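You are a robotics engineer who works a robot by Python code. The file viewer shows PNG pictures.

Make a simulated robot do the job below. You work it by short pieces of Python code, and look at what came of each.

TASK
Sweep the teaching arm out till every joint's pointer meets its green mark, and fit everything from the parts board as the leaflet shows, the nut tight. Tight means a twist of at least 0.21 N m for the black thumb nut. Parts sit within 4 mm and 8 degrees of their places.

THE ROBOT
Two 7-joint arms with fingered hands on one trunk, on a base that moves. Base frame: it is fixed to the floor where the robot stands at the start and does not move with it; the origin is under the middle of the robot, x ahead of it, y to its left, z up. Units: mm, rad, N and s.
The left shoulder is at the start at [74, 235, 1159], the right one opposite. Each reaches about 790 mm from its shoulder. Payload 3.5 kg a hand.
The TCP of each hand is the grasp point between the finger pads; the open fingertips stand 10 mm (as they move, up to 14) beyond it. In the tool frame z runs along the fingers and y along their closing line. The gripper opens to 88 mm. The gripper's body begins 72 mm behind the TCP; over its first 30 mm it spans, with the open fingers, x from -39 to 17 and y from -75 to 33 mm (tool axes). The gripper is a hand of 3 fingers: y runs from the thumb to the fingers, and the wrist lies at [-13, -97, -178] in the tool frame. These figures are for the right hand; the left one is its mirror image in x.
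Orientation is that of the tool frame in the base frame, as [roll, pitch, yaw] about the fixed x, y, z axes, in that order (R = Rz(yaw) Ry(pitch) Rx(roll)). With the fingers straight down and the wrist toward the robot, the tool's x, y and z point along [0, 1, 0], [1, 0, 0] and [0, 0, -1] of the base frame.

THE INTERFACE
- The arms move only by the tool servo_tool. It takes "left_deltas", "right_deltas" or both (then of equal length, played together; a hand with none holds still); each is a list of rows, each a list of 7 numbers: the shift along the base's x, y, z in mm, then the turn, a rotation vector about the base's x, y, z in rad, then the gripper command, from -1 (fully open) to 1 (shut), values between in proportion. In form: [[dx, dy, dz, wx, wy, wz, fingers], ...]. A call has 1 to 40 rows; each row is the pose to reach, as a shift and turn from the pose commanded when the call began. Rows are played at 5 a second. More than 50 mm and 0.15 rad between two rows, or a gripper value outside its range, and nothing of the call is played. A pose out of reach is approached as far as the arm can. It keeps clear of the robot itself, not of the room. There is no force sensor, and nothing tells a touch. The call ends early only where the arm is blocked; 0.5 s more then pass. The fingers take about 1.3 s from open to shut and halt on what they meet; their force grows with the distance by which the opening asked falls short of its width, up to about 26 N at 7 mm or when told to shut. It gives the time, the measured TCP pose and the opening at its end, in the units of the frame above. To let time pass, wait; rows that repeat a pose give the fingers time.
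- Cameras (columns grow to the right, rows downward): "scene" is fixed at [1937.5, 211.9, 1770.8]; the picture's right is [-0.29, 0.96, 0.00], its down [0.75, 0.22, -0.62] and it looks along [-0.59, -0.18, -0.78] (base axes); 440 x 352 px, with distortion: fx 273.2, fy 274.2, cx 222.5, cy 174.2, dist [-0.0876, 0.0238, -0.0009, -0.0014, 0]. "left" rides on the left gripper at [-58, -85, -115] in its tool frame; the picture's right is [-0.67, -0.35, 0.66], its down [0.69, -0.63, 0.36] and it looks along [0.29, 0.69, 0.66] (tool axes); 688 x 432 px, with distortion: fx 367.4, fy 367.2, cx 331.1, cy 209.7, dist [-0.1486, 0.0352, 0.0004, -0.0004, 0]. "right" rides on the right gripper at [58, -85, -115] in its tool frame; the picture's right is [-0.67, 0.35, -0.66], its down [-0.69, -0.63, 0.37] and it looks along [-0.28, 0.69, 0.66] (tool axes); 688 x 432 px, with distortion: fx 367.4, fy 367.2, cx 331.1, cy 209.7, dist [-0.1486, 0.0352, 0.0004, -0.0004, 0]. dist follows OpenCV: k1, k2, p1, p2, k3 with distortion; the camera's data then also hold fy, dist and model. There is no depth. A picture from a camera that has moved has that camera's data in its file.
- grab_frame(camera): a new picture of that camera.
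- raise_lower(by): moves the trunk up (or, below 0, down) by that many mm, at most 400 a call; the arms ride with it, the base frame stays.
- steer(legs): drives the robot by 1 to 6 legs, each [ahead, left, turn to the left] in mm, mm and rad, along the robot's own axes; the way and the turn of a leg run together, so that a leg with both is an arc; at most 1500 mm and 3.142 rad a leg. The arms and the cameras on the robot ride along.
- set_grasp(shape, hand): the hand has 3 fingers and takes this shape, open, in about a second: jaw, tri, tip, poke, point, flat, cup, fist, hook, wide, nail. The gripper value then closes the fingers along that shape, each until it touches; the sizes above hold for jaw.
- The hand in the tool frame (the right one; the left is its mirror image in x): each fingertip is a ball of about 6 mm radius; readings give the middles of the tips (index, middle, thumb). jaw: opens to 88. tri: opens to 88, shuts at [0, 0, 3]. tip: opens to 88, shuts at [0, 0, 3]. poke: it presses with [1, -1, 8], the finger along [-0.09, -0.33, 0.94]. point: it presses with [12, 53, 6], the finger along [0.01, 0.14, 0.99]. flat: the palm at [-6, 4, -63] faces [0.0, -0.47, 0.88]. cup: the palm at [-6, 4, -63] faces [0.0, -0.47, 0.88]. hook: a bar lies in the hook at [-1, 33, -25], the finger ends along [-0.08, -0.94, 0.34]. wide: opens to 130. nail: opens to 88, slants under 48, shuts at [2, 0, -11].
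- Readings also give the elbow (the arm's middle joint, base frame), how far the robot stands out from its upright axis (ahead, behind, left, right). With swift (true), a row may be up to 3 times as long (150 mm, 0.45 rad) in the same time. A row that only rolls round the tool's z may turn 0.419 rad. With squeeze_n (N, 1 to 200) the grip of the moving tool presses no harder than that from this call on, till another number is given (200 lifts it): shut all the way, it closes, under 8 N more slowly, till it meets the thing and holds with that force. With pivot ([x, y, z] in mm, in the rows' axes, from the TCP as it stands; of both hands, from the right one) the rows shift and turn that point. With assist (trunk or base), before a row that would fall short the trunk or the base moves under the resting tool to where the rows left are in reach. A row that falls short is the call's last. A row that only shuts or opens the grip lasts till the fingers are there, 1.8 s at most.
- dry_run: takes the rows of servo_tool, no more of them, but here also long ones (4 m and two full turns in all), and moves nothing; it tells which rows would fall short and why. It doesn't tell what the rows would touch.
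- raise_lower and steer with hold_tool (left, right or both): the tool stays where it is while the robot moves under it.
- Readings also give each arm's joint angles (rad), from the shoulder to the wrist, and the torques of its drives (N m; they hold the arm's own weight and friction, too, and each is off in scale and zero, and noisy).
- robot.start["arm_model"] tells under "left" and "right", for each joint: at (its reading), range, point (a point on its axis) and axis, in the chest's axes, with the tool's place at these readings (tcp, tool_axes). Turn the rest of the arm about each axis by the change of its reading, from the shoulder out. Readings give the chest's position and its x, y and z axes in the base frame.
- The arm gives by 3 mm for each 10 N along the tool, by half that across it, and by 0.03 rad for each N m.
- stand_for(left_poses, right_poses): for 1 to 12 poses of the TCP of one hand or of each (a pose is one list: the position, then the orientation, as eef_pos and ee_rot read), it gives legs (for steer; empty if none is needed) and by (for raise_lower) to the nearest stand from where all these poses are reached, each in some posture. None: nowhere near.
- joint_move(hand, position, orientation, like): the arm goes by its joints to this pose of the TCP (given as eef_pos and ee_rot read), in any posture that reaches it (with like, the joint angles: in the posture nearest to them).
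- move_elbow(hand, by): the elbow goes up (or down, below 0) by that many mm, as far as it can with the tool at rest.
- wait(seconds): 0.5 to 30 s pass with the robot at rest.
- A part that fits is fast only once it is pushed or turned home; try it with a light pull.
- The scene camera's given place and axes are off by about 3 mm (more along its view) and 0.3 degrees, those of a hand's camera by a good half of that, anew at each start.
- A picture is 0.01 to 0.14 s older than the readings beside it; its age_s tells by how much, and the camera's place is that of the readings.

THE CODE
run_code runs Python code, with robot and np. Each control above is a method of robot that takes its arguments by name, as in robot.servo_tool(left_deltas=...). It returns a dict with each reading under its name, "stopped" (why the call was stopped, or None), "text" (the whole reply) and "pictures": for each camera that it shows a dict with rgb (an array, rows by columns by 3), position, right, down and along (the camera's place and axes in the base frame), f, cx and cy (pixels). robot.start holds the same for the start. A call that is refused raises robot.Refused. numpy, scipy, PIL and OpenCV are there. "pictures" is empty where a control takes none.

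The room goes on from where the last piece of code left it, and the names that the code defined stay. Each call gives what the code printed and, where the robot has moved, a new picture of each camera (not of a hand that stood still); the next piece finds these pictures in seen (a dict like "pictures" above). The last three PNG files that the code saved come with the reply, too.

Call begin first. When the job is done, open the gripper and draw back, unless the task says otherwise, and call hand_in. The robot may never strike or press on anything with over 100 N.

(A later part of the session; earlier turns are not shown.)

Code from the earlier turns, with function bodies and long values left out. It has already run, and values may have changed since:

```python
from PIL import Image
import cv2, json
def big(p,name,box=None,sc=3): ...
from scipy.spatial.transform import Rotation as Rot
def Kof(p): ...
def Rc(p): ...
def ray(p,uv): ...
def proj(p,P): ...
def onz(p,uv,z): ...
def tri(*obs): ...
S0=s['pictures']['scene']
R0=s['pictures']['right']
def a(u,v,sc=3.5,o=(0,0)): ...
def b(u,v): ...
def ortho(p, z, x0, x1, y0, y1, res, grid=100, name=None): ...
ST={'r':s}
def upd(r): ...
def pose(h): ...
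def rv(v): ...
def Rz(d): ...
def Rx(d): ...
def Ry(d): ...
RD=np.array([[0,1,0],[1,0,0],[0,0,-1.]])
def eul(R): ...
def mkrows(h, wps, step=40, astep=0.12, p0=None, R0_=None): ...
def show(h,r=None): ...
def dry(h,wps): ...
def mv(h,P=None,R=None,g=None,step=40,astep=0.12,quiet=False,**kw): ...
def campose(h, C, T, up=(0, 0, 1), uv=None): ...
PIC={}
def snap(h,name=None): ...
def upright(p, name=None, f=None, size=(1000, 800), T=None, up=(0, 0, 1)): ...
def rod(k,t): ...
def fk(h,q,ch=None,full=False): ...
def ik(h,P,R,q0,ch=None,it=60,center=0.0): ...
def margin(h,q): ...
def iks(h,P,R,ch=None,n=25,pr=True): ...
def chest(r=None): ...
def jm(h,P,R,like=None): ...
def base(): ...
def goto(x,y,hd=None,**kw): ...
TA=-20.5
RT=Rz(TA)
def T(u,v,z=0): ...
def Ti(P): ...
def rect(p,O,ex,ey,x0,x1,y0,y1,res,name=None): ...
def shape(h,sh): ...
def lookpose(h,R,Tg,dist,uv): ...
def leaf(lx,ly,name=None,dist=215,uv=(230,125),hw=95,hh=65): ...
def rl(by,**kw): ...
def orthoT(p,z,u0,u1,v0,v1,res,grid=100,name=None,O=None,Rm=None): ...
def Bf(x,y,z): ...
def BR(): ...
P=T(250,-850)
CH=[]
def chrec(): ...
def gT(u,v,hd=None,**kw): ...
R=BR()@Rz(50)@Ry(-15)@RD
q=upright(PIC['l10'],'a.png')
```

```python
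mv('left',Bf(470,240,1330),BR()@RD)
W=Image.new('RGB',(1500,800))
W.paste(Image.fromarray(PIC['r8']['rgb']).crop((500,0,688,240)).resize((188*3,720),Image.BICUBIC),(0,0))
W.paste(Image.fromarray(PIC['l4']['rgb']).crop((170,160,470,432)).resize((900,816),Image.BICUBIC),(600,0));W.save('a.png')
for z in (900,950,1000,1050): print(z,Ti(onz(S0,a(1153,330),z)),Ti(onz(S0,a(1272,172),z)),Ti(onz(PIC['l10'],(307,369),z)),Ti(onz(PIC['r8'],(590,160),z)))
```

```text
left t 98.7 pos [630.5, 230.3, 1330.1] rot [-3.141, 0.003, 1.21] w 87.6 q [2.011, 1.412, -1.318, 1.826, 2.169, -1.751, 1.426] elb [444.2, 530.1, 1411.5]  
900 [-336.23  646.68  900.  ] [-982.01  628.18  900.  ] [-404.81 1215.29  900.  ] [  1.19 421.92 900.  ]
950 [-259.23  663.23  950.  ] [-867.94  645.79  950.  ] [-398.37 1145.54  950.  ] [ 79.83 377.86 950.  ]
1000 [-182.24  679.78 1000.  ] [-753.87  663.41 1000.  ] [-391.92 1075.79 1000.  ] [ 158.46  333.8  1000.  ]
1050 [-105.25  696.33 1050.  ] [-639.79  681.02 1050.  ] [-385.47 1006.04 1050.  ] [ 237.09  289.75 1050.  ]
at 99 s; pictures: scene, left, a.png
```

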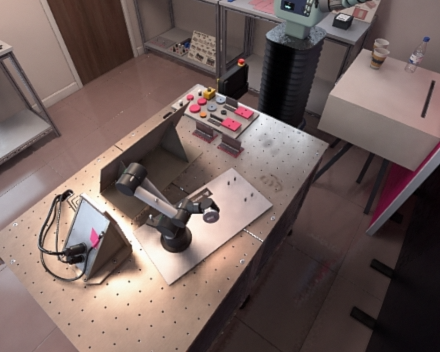

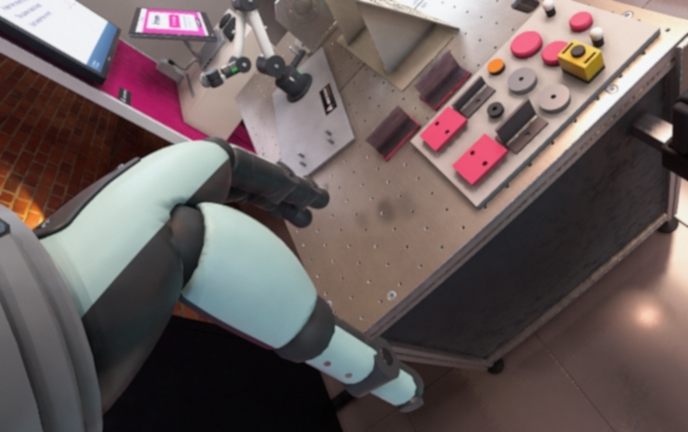

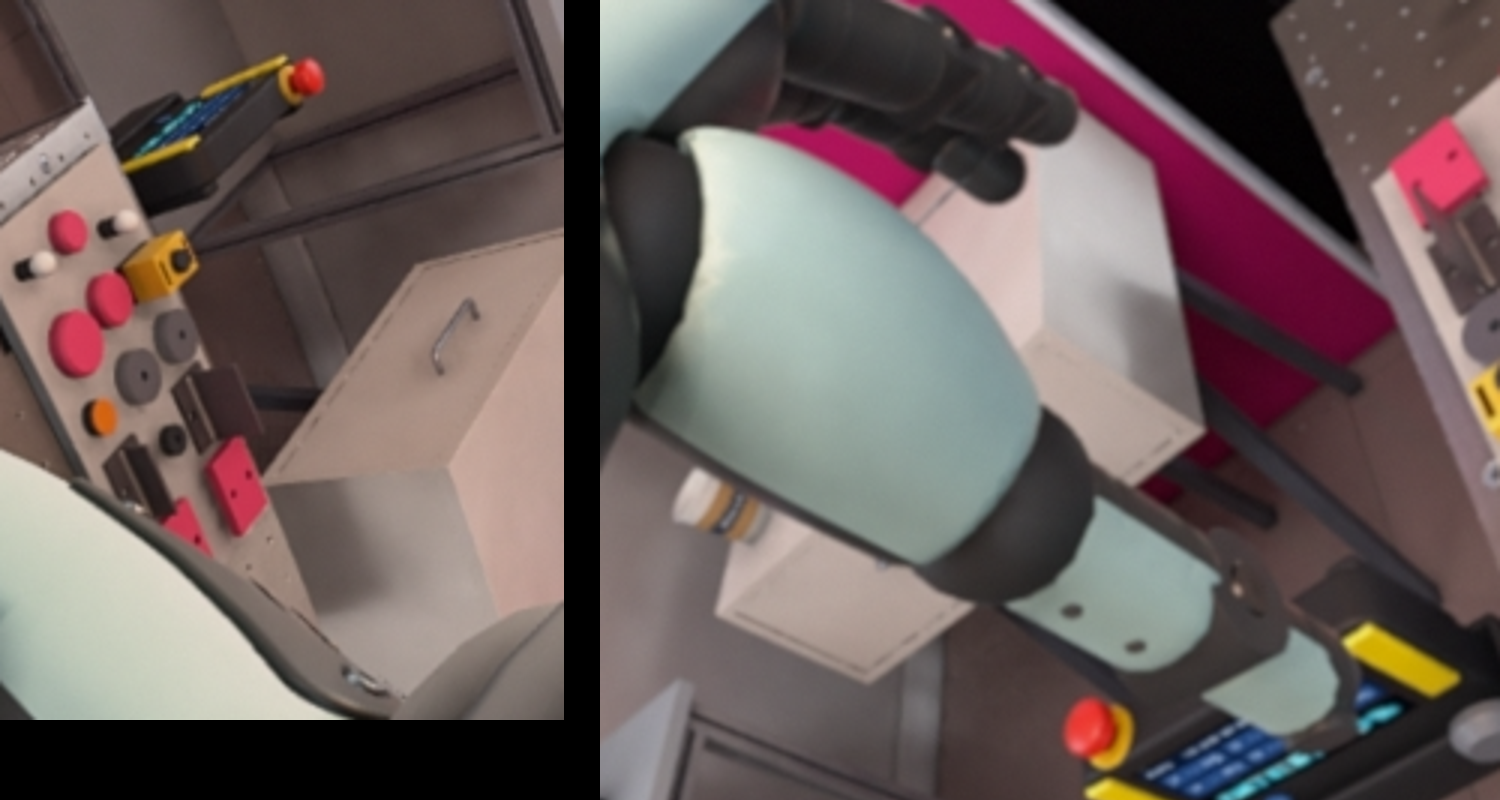

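```python
c8=lambda u,v:a(u,v,3,(500,0)); c4=lambda u,v:a(u-600,v,3,(170,160))
for n,o in [('top front',[(S0,a(1153,330)),(PIC['r8'],c8(448,465)),(PIC['l4'],c4(1040,328))]),('bot front',[(S0,a(1112,446)),(PIC['r8'],c8(265,478)),(PIC['l4'],c4(1203,430))]),('far top',[(S0,a(1272,172)),(PIC['l4'],c4(718,612))])]:
    X,e=tri(*o);print(n,Ti(X),e)
for uv in [(1095,640),(1160,515),(1255,640),(1280,748)]: print('feet',Ti(onz(S0,a(*uv),0)))
for uv in [(0,310),(60,255),(100,215),(128,232)]: print('pend',Ti(onz(PIC['r9'],uv,900)))
```

```text
top front [-389.02  639.53  878.35] [10.99  7.01  8.31]
bot front [-387.25  635.53  633.33] [12.16 10.94  2.81]
far top [-1052.73   617.54   876.45] [6.82 6.82]
feet [-486.75  726.4     0.  ]
feet [-963.85  687.72    0.  ]
feet [-719.02 1035.4     0.  ]
feet [-466.61 1184.92    0.  ]
pend [-253.64  144.61  900.  ]
pend [-161.51  143.56  900.  ]
pend [-83.88 146.9  900.  ]
pend [-75.48 102.35 900.  ]
at 99 s; pictures: none, as the robot has not moved
```

```python
gT(-640,370,0); gT(-420,390,0); gT(-295,392,0)
shape('right','jaw')
PIC['l11']=snap('left');PIC['r11']=snap('right')
```

```text
base [202.9, 262.0, -0.358] None t 100.9
  T [-637.6   374.42] -0.0
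base [407.5, 194.2, -0.355] None t 103.3
  T [-422.21  382.56] 0.2
base [530.7, 157.4, -0.362] None t 105.5
  T [-293.93  391.24] -0.2
[[6.7, 45.9, 4.2], [-9.5, 41.9, 3.9], [2.6, -45.5, 2.3]] 80.2 None
at 106 s; pictures: scene, right, left
```

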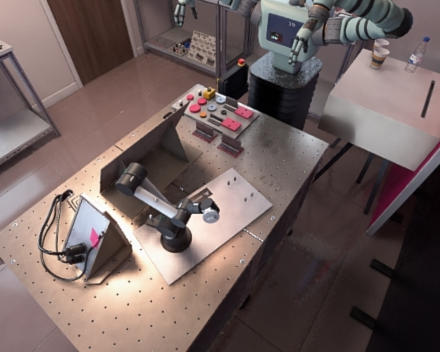

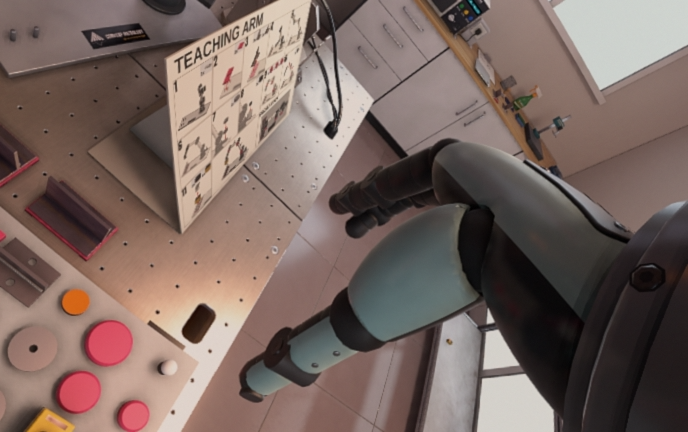

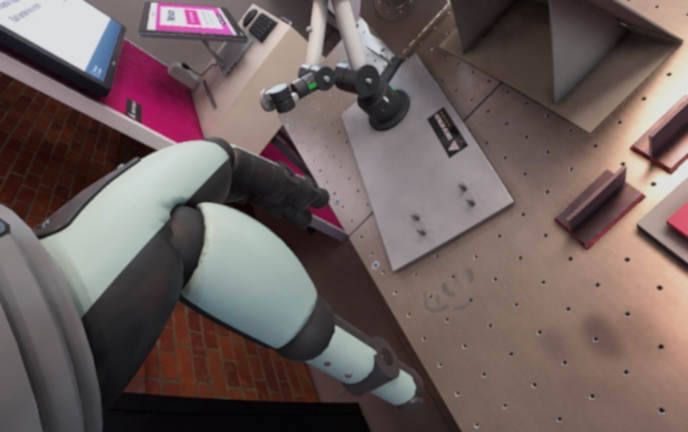

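```python
CAL={'left':np.zeros(6),'right':np.zeros(6),'scene':np.zeros(6)}
def toT(p,h):
    q=dict(p);q['h']=h;q['C0']=Ti(p['position']);q['R0']=RT.T@Rc(p);return recal(q)
def setpose(q,C,R):
    q['position']=C;q['right'],q['down'],q['along']=R[:,0],R[:,1],R[:,2];return q
def recal(q):
    c=CAL[q['h']];return setpose(q,q['C0']+q['R0']@c[:3],q['R0']@rv(c[3:]))
TP={}
def snapT(h,name=None):
    r=upd(robot.grab_frame(camera=h));q=toT(r['pictures'][h],h)
    if h!='scene': q['tool']=poseT(h);q['tips']=ST['r'][h+'_fingertips']
    if name: TP[name]=q
    return q
def poseT(h):
    P,R=pose(h);return Ti(P),RT.T@R
def showT(h):
    r=ST['r'];P,R=poseT(h);print(h,'t',r['time'],P,'rpy*',np.degrees(Rot.from_matrix(R@RD.T).as_euler('xyz')).round(1),'w',r[h+'_grip_width'],'q',np.array(r[h+'_joint angles']),('STOP: '+r['stopped']) if r['stopped'] else '')
def mvT(h,P=None,R=None,g=None,quiet=False,**kw):
    r=mv(h,None if P is None else T(*P),None if R is None else RT@R,g,quiet=True,**kw)
    if not quiet: showT(h)
    return r
def dryT(h,P,R): return dry(h,[(T(*P),RT@R,None)]).split('\n')[0]
def top(p,z,u0,u1,v0,v1,res,grid=50,name=None): return orthoT(p,z,u0,u1,v0,v1,res,grid,name,O=np.zeros(3),Rm=np.eye(3))
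print(robot.grab_frame(camera='left').keys())
rl(-100)
def HR(yaw=0,pitch=0,roll=0): return Rz(yaw)@Ry(pitch)@Rx(roll)@RD
LP=[((200,650,1100),HR(0,0)),((150,620,1020),HR(20,15)),((250,700,1050),HR(-30,10)),((200,600,1000),HR(-60,20)),((100,700,1080),HR(10,25)),((200,720,1020),HR(-20,-10,-20)),((150,620,1050),HR(30,0,15))]
for P,R in LP: print(dryT('left',P,R))
```

```text
dict_keys(['stopped', 'text', 'taken', 'pictures'])
chest [-279.2   392.69 1148.4 ] 8.2 [-222.0, 233.0] [537.0, 260.0, 534.0, 532.0] None [ 176.58  632.49 1231.6 ] [ 178.39  150.5  1226.9 ]
every row is in reach
every row is in reach
every row is in reach
every row is in reach
every row is in reach
every row is in reach
every row is in reach
at 108 s; pictures: scene, right, left
```

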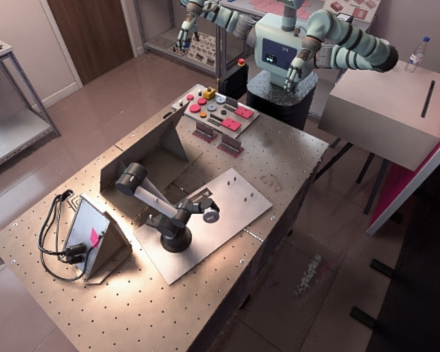

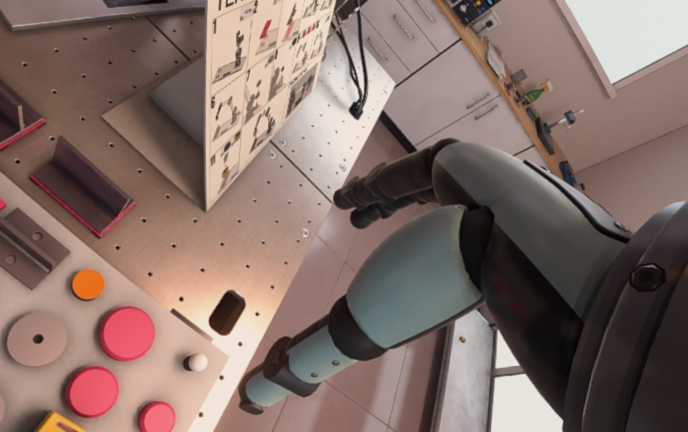

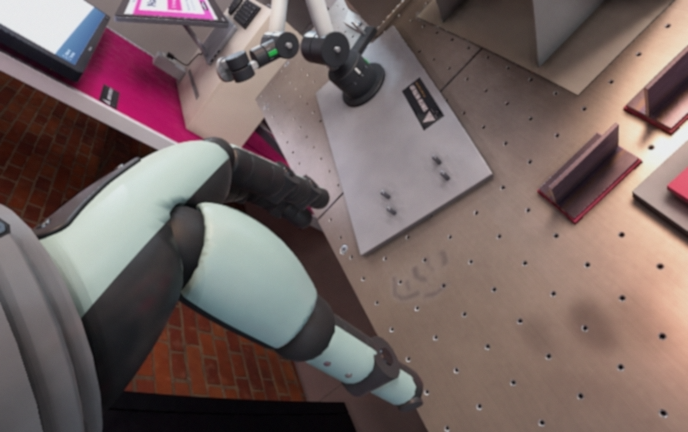

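```python
for i,(P,R) in enumerate(LP):
    mvT('left',P,R);snapT('left','cl%d'%i)
top(TP['cl0'],885,0,700,300,800,0.5,name='a.png')
top(TP['cl4'],885,0,700,300,800,0.5,name='b.png')
```

```text
left t 109.6 [ 202.83  650.53 1095.  ] rpy* [-0.2 -0.  -0.3] w 87.6 q [ 1.67  1.53 -1.18  2.1   1.82 -1.52  1.47] 
left t 110.7 [ 149.89  619.63 1022.1 ] rpy* [ 0.2 14.8 20.2] w 87.6 q [ 1.71  1.41 -1.36  2.19  1.97 -1.75  2.08] 
left t 112.8 [ 250.52  699.43 1051.5 ] rpy* [ -0.3  10.3 -30.1] w 87.6 q [ 1.46  1.42 -1.08  1.64  2.13 -1.45  0.48] 
left t 114.2 [196.17 598.93 998.8 ] rpy* [  0.1  19.7 -60.2] w 87.6 q [ 1.47  1.22 -1.12  1.81  2.17 -1.57  0.33] 
left t 116.8 [ 101.63  701.31 1078.8 ] rpy* [ 0.3 25.  10.6] w 87.6 q [ 1.73  1.72 -1.27  2.13  2.35 -1.83  1.57] 
left t 119.0 [ 198.    717.69 1020.8 ] rpy* [-20.1  -9.9 -20.2] w 87.6 q [ 1.26  1.81 -1.26  1.93  2.41 -0.6  -0.01] 
left t 121.5 [ 151.94  620.72 1051.9 ] rpy* [15.4  0.2 30.1] w 87.6 q [ 2.01  1.21 -1.61  2.19  2.12 -2.18  2.54]
at 122 s; pictures: scene, left, a.png, b.png
```

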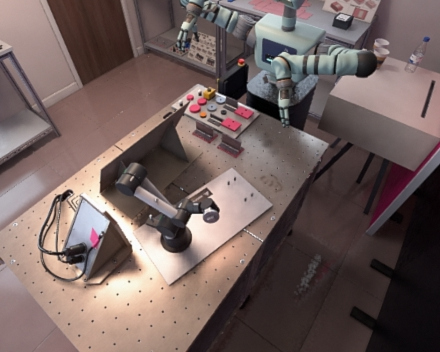

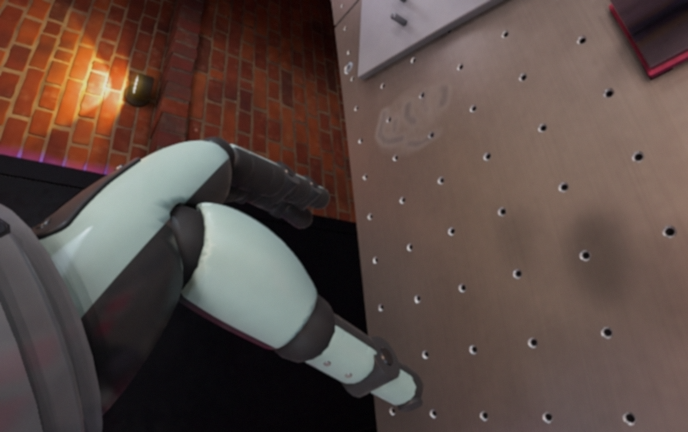

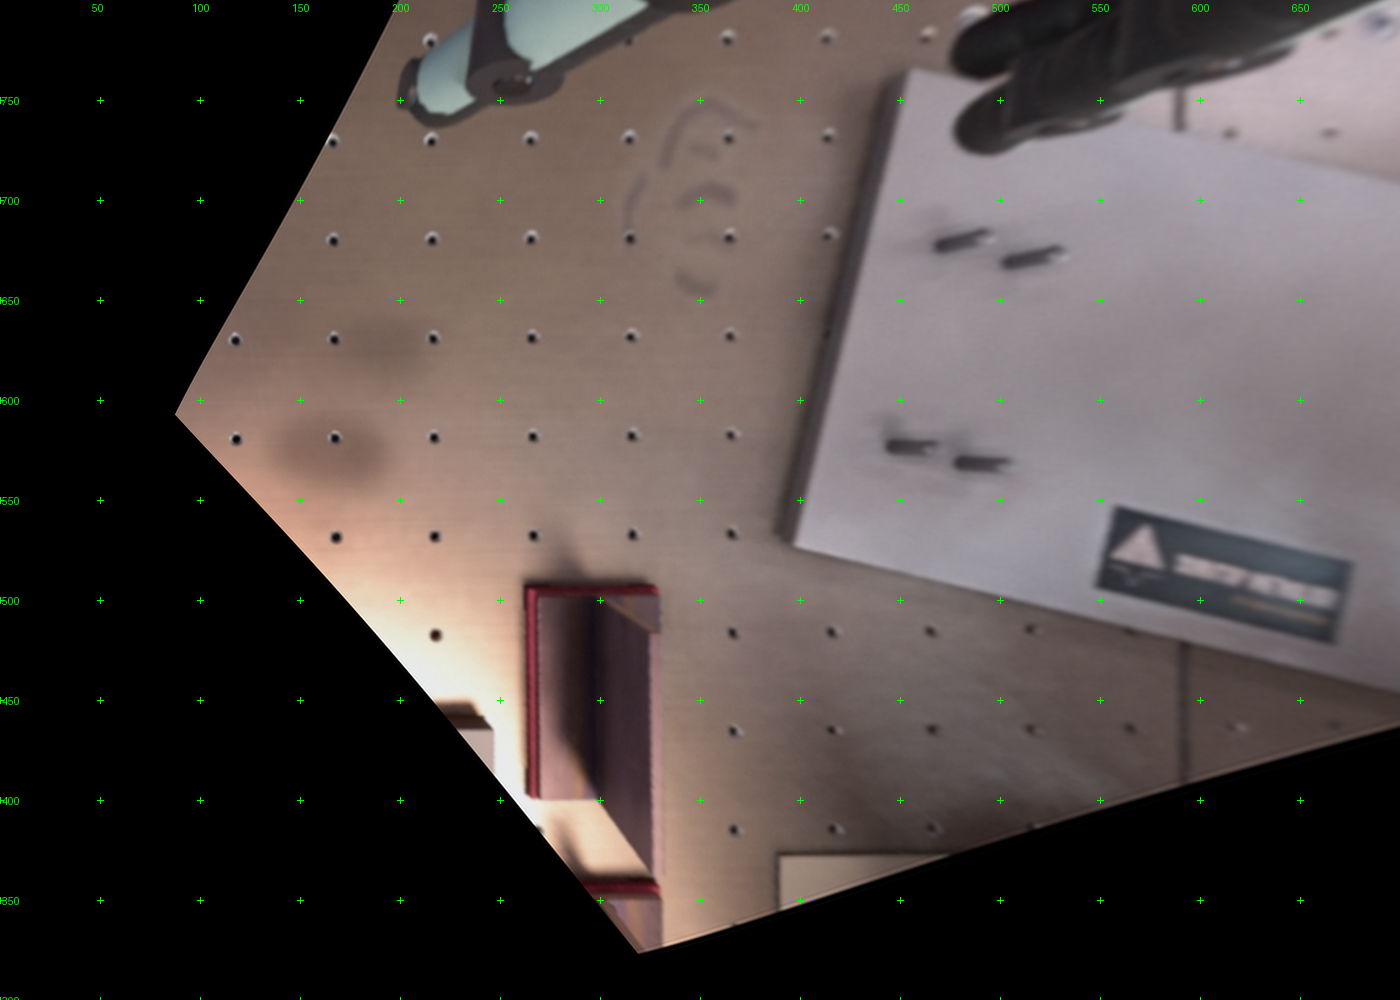

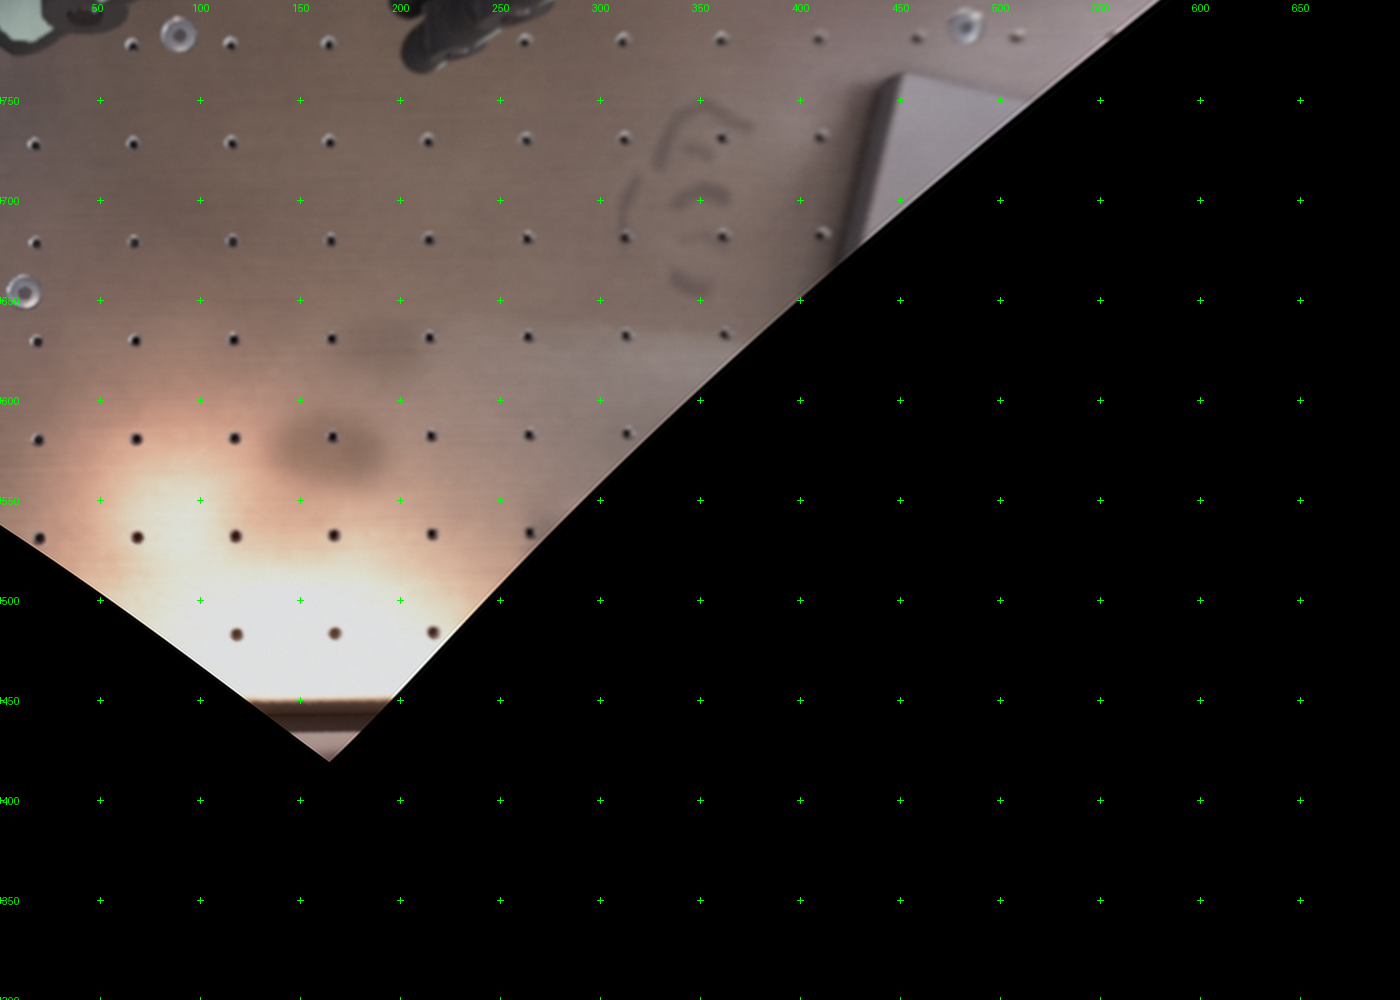

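```python
mvT('left',(120,800,1200),HR(0,0))
RP=[((200,450,1100),HR(30,0)),((150,450,1030),HR(60,15)),((180,520,1000),HR(30,10)),((120,480,1080),HR(40,25)),((220,520,1050),HR(70,5)),((130,560,1020),HR(20,-10,15)),((150,480,1060),HR(45,10,-15))]
for P,R in RP: print(dryT('right',P,R))
top(TP['cl1'],881,100,330,520,740,0.2,name='a.png')
```

```text
left t 123.3 [ 119.08  800.28 1201.  ] rpy* [-0.2 -0.1 -0.3] w 87.6 q [ 1.9   2.02 -1.22  1.98  2.28 -1.64  0.95] 
every row is in reach
every row is in reach
every row is in reach
every row is in reach
every row is in reach
every row is in reach
every row is in reach
at 123 s; pictures: scene, left, a.png
```

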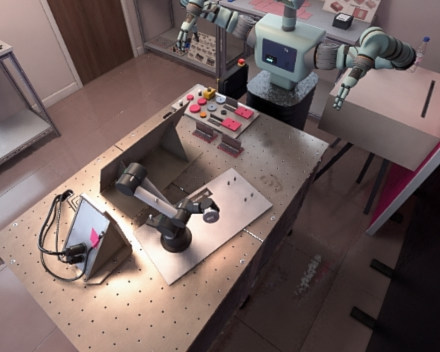

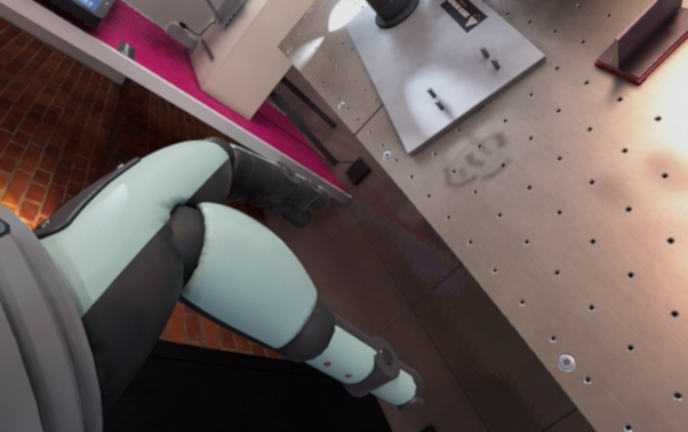

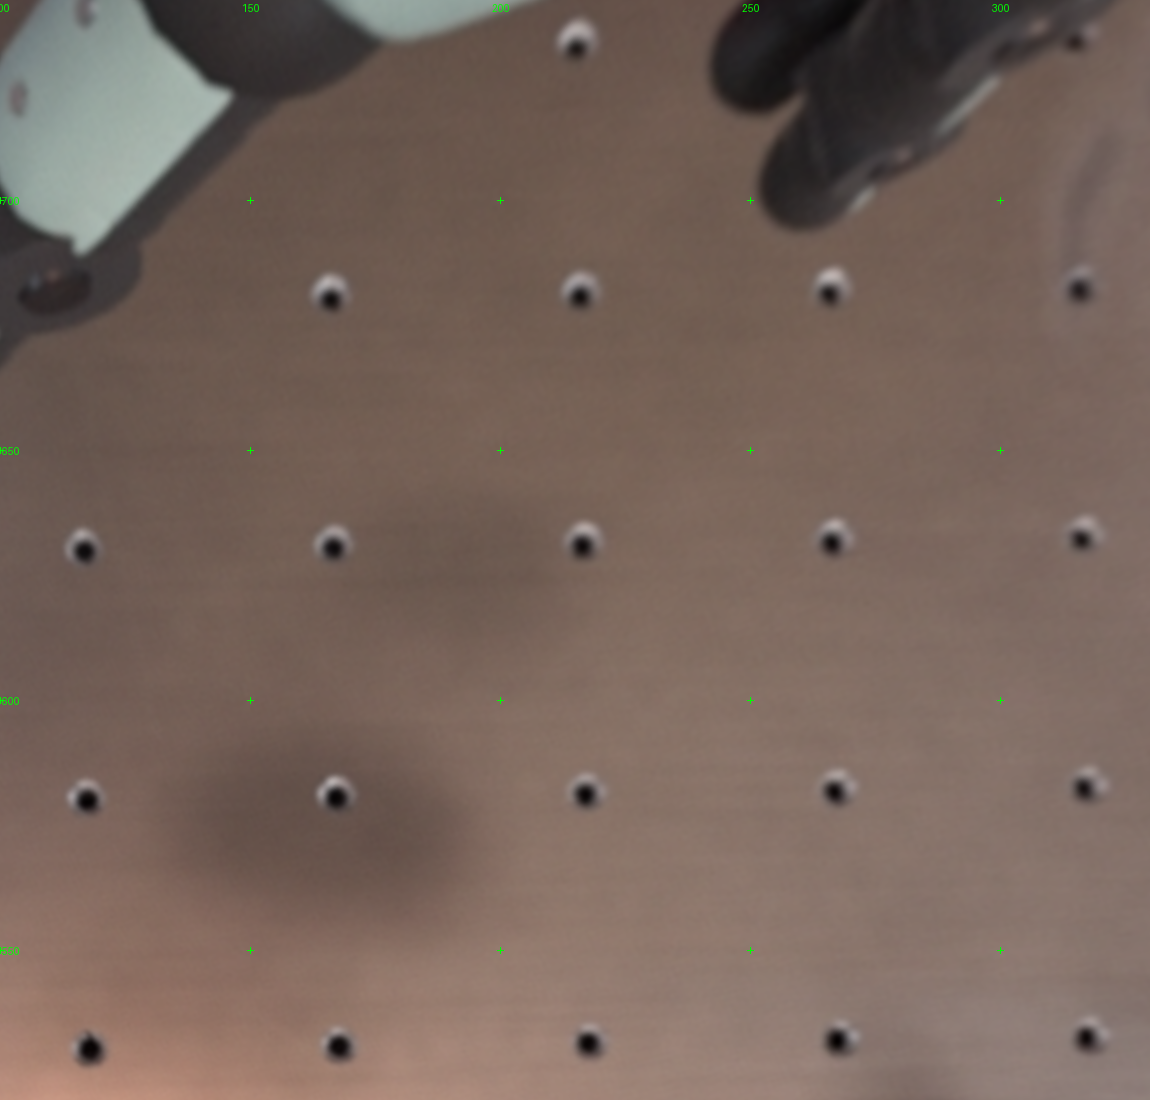

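```python
for i,(P,R) in enumerate(RP):
    mvT('right',P,R);snapT('right','cr%d'%i)
from scipy.optimize import least_squares
G=np.array([18.6,529.5,0.0095,880.5,50.]) # u0,v0,angle,z,pitch
def gridpt(ij,G):
    ij=np.atleast_2d(ij);c,s_=np.cos(G[2]),np.sin(G[2]);x=ij[:,0]*G[4];y=ij[:,1]*G[4]
    return np.stack([G[0]+c*x-s_*y,G[1]+s_*x+c*y,np.full(len(ij),G[3])],1)
def holes(p,IJ=None,win=9,maxd=520):
    IJ=[(i,j) for i in range(0,12) for j in range(-10,6)] if IJ is None else IJ
    out=[];gray=dict(p);gray['rgb']=cv2.cvtColor(p['rgb'],cv2.COLOR_RGB2GRAY).astype(np.float32)
    for ij in IJ:
        P=gridpt(ij,G)[0];d=P-p['position'];D=np.linalg.norm(d)
        if D>maxd or d@p['along']<.55*D or -d[2]<.55*D: continue
        uv=proj(p,P)
        if not(18<uv[0]<670 and 18<uv[1]<414): continue
        res=.25;W=win+8;im=rect(gray,P,np.array([1.,0,0]),np.array([0,1.,0]),-W,W+1e-3,-W-1e-3,W,res)
        sm=cv2.GaussianBlur(im,(0,0),1/res*.8);n=im.shape[0];yy,xx=np.mgrid[:n,:n];c=(n-1)/2
        m=np.hypot(xx-c,yy-c)*res<win*.7
        k=np.argmin(np.where(m,sm,1e9));y0,x0=divmod(k,n);r=np.hypot(xx-x0,yy-y0)*res
        ring=im[(r>6)&(r<9)];bg=np.median(ring)
        if ring.std()>.09*bg+1.5 or sm[y0,x0]>.68*bg or bg<40: continue
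        w=np.clip((bg+sm[y0,x0])/2-im,0,None)*(r<4.5)
        if not 4<(w>0).sum()*res**2<40: continue
        X=P+np.array([((w*xx).sum()/w.sum()-c)*res,-((w*yy).sum()/w.sum()-c)*res,0])
        out.append((ij,proj(p,X)))
    return np.array([o[0] for o in out]),np.array([o[1] for o in out])
OBS={k:holes(TP[k]) for k in TP if k[:2] in('cl','cr')}
print({k:len(v[0]) for k,v in OBS.items()})
def pnp(p,ij,uv):
    def f(x):
        q=setpose(dict(p),p['position']+x[:3],rv(x[3:])@Rc(p));return (proj(q,gridpt(ij,G))-uv).ravel()
    r=least_squares(f,np.zeros(6),loss='soft_l1',f_scale=.4,x_scale=[1,1,1,.003,.003,.003]);return r.x,np.sqrt(np.median(r.fun**2))
for k,(ij,uv) in OBS.items():
    x,e=pnp(TP[k],ij,uv);print(k,x[:3],np.degrees(x[3:]),round(e,2))
```

```text
right t 126.3 [ 198.19  449.05 1100.3 ] rpy* [-0.2 -0.1 29.8] w 86.4 q [ 1.86  0.65 -1.15  1.73  1.77 -1.62  1.49] 
right t 127.8 [ 150.94  449.21 1030.9 ] rpy* [ 0.3 15.1 60.4] w 86.4 q [ 1.72  0.57 -1.12  1.68  2.   -1.64  0.92] 
right t 129.7 [180.62 521.16 998.1 ] rpy* [-0.1 10.1 29.9] w 86.4 q [ 1.82  0.35 -1.29  1.48  1.74 -1.56  1.49] 
right t 130.9 [ 119.04  482.87 1083.2 ] rpy* [ 0.3 24.7 40. ] w 86.4 q [ 1.99  0.45 -1.23  1.51  2.28 -1.82  1.38] 
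right t 132.6 [ 218.46  518.76 1048.3 ] rpy* [-0.6  5.1 69.9] w 86.4 q [ 1.69  0.33 -0.96  1.26  1.88 -1.55  0.47] 
right t 134.7 [ 131.12  557.63 1018.6 ] rpy* [ 15.3 -10.2  20.1] w 86.4 q [ 1.61  0.34 -1.14  1.89  1.22 -1.69  2.09] 
right t 136.4 [ 150.67  480.49 1061.9 ] rpy* [-15.   10.2  45.1] w 86.4 q [ 1.84  0.43 -1.14  1.7   1.84 -1.88  1.35] 
{'cl0': 37, 'cl1': 31, 'cl2': 33, 'cl3': 27, 'cl4': 42, 'cl5': 25, 'cl6': 28, 'cr0': 37, 'cr1': 37, 'cr2': 35, 'cr3': 39, 'cr4': 36, 'cr5': 31, 'cr6': 34}
cl0 [1.1  0.41 0.66] [-0.04  0.21  0.08] 0.08
cl1 [0.92 0.24 0.7 ] [ 0.04  0.06 -0.08] 0.07
cl2 [0.38 1.64 1.05] [-0.03 -0.01 -0.13] 0.06
cl3 [1.44 2.14 1.55] [0.03 0.1  0.01] 0.08
cl4 [-0.19  0.38  2.17] [ 0.02 -0.07 -0.02] 0.09
cl5 [1.32 0.55 0.17] [ 0.09 -0.03  0.02] 0.07
cl6 [ 2.71 -0.78  0.64] [0.06 0.24 0.1 ] 0.06
cr0 [1.5  1.06 0.24] [-0.05  0.2   0.23] 0.07
cr1 [ 2.08 -0.14  0.05] [-0.03  0.14  0.11] 0.08
cr2 [1.64 1.75 0.1 ] [0.05 0.05 0.16] 0.05
cr3 [2.06 0.1  0.14] [-0.09  0.03  0.15] 0.06
cr4 [ 1.12 -1.15  0.56] [-0.05  0.04  0.22] 0.07
cr5 [1.82 1.99 0.21] [0.16 0.03 0.26] 0.05
cr6 [ 0.92  0.48 -0.27] [-0.06  0.05  0.21] 0.07
at 136 s; pictures: scene, right
```

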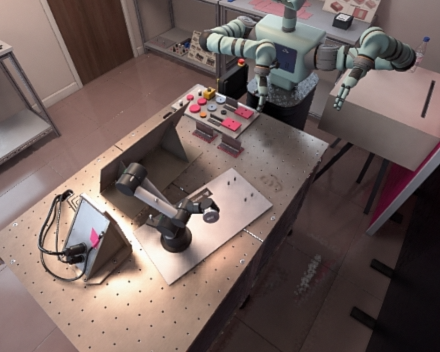

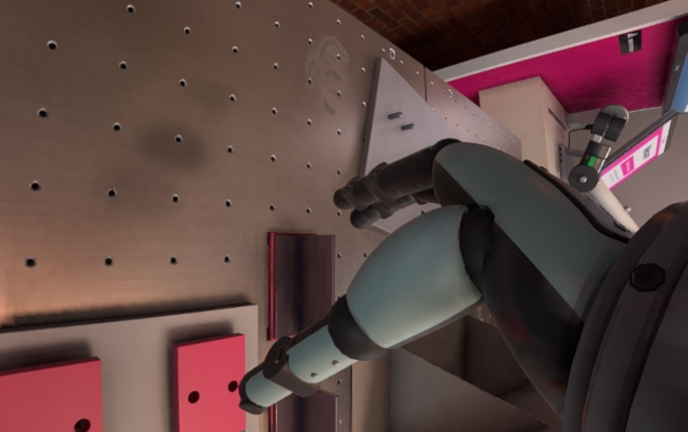

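```python
def solvecal():
    global G
    data=[]
    for k,(ij,uv) in OBS.items():
        p=TP[k];x,e=pnp(p,ij,uv);C=p['position']+x[:3];R=rv(x[3:])@Rc(p)
        Rg=rv([0,0,G[2]]);data.append((p,Rg.T@(C-[G[0],G[1],G[3]]),Rg.T@R))
    def f(z):
        out=[];Rg=rv([0,0,z[2]])
        for p,Cg,Rr in data:
            c=z[4:10] if p['h']=='left' else z[10:16]
            C=p['C0']+p['R0']@c[:3];R=p['R0']@rv(c[3:])
            Ct=Rg@Cg+[z[0],z[1],z[3]];Rt=Rg@Rr
            w=Rot.from_matrix(Rt@R.T).as_rotvec();tcp=p['tool'][0]
            out+=list((Ct-C+np.cross(w,tcp-C))/.5)+list(w/.0012)
        return np.r_[out,z[4:7]/1.5,z[7:10]/.002,z[10:13]/1.5,z[13:16]/.002]
    r=least_squares(f,np.r_[G[:4],np.zeros(12)],x_scale='jac');z=r.x
    G=np.r_[z[:4],50.];CAL['left']=z[4:10];CAL['right']=z[10:16]
    res=r.fun[:-12].reshape(-1,6)*[.5,.5,.5,.0012*57.3,.0012*57.3,.0012*57.3]
    print(G,G[2],'\n',CAL['left']*[1,1,1,57.3,57.3,57.3],CAL['right']*[1,1,1,57.3,57.3,57.3]);print(res);print(res.std(0))
    print('sd',np.sqrt(np.diag(np.linalg.inv(r.jac.T@r.jac))))
    for p in TP.values(): recal(p)
solvecal()
```

```text
[ 15.48 529.25   0.01 879.27  50.  ] 0.006638432613409288 
 [ 1.17  1.33 -0.98  0.05  0.07  0.16] [-2.09  0.13 -0.31 -0.01 -0.09 -0.  ]
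[[-0.29 -0.06 -0.29 -0.09  0.15  0.07]
 [-0.2   0.61 -0.37  0.05 -0.01 -0.08]
 [-0.36 -0.27  0.11 -0.09 -0.05 -0.12]
 [-0.49 -0.14  0.16 -0.03  0.07  0.01]
 [-0.74  0.58  0.77  0.05 -0.12 -0.01]
 [ 0.64 -0.16 -0.22  0.01 -0.    0.02]
 [ 0.83 -0.23  0.07  0.06  0.12  0.08]
 [-0.46 -0.18  0.04 -0.06  0.11  0.03]
 [ 0.43 -0.21 -0.36  0.    0.06 -0.07]
 [ 0.4   0.7  -0.06  0.03 -0.04 -0.03]
 [ 1.04 -0.65 -0.31 -0.09 -0.07 -0.01]
 [-0.44 -1.12  0.5  -0.   -0.03  0.03]
 [ 0.22  0.8   0.06  0.14 -0.04  0.04]
 [-0.57  0.33 -0.1  -0.05 -0.04  0.05]]
[0.56 0.53 0.32 0.06 0.08 0.06]
sd [0.31 0.34 0.   0.5  0.41 0.34 0.44 0.   0.   0.   0.42 0.37 0.45 0.   0.   0.  ]
at 136 s; pictures: none, as the robot has not moved
```

```python
MOUNT={}
for h in ('left','right'):
    ps=[p for p in TP.values() if p['h']==h]
    t=np.array([p['tool'][1].T@(p['position']-p['tool'][0]) for p in ps]);Rm=Rot.from_matrix(np.array([p['tool'][1].T@Rc(p) for p in ps]))
    MOUNT[h]=(t.mean(0),Rm.mean().as_matrix());print(h,t.mean(0),t.std(0))
GIJ=[(i,j) for i in range(0,12) for j in range(-10,6)]
def loc(p,pr=True):
    ij,uv=holes(p,GIJ)
    if len(ij)==0:
        if pr: print('loc: no holes')
        p['ttrue']=p['tool'];return p
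    C0,R0_=p['position'].copy(),Rc(p);tcp=p['tool'][0]
    def f(x):
        q=setpose(dict(p),C0+x[:3],rv(x[3:])@R0_)
        return np.r_[(proj(q,gridpt(ij,G))-uv).ravel()/.12,(x[:3]+np.cross(x[3:],tcp-C0))/.55,x[3:]/.0013]
    r=least_squares(f,np.zeros(6),loss='soft_l1',f_scale=2.,x_scale=[1,1,1,.003,.003,.003]);x=r.x
    setpose(p,C0+x[:3],rv(x[3:])@R0_);t,Rm=MOUNT[p['h']];R=Rc(p)@Rm.T;p['ttrue']=(p['position']-R@t,R)
    if pr: print('loc n',len(ij),'tcp',p['ttrue'][0],'d',p['ttrue'][0]-tcp,np.degrees(x[3:]),'e %.2f'%(np.median(np.abs(r.fun[:-6]))*.12))
    return p
for k in list(TP): loc(TP[k],False)
def see(h,name=None,pr=True): return loc(snapT(h,name),pr)
BP=[((120,340,1050),HR(10,15)),((110,200,1060),HR(10,20)),((120,60,1060),HR(30,20)),((200,130,1060),HR(80,20)),((200,280,1050),HR(80,15))]
for P,R in BP: print(dryT('right',P,R))
```

```text
left [ -58.16  -87.25 -115.2 ] [0.69 0.43 0.79]
right [  59.43  -86.43 -115.81] [0.74 0.91 0.81]
every row is in reach
every row is in reach
every row is in reach
every row is in reach
every row is in reach
at 136 s; pictures: scene
```

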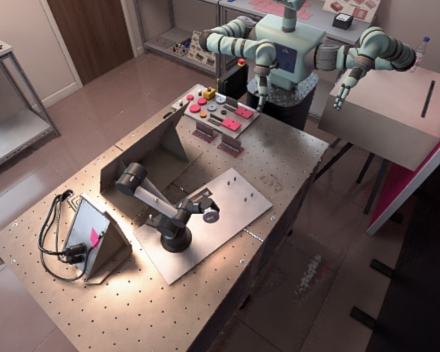

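```python
ML=[]
MX=np.diag([-1.,1,1])
def addmount(p):
    t=p['tool'][1].T@(p['C0']-p['tool'][0]);R=p['tool'][1].T@p['R0']
    if p['h']=='left': t=MX@t;R=MX@R@MX
    ML.append((t,R))
def remount():
    t=np.mean([m[0] for m in ML],0);R=Rot.from_matrix(np.array([m[1] for m in ML])).mean().as_matrix()
    for h in ('left','right'):
        t1,R1=(t,R) if h=='right' else (MX@t,MX@R@MX);c=CAL[h];MOUNT[h]=(t1+R1@c[:3],R1@rv(c[3:]))
    return t
for p in TP.values(): addmount(p)
print(remount())
def see(h,name=None,pr=True):
    p=snapT(h,name);addmount(p);remount();return loc(p,pr)
for i,(P,R) in enumerate(BP):
    mvT('right',P,R,quiet=True);see('right','b%d'%i)
big(TP['b0'],'a.png',sc=2);big(TP['b1'],'b.png',sc=2);big(TP['b3'],'c.png',sc=2)
```

```text
[  58.02  -85.36 -116.41]
loc n 23 tcp [ 120.21  341.31 1047.48] d [-0.35 -0.13 -0.12] [ 0.01 -0.02 -0.01] e 0.08
loc n 11 tcp [ 109.27  199.31 1060.38] d [-1.63 -0.91 -1.22] [ 0.14 -0.14  0.03] e 0.08
loc n 18 tcp [ 116.54   57.54 1062.21] d [-1.45  1.04 -0.19] [-0.05 -0.09 -0.04] e 0.05
loc n 15 tcp [ 200.07  132.73 1058.18] d [ 0.26 -0.16 -0.02] [-0.04 -0.   -0.01] e 0.05
loc n 10 tcp [ 200.13  277.79 1049.38] d [0.72 0.49 0.68] [ 0.05 -0.07 -0.04] e 0.07
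at 146 s; pictures: scene, right, a.png, b.png, c.png
```

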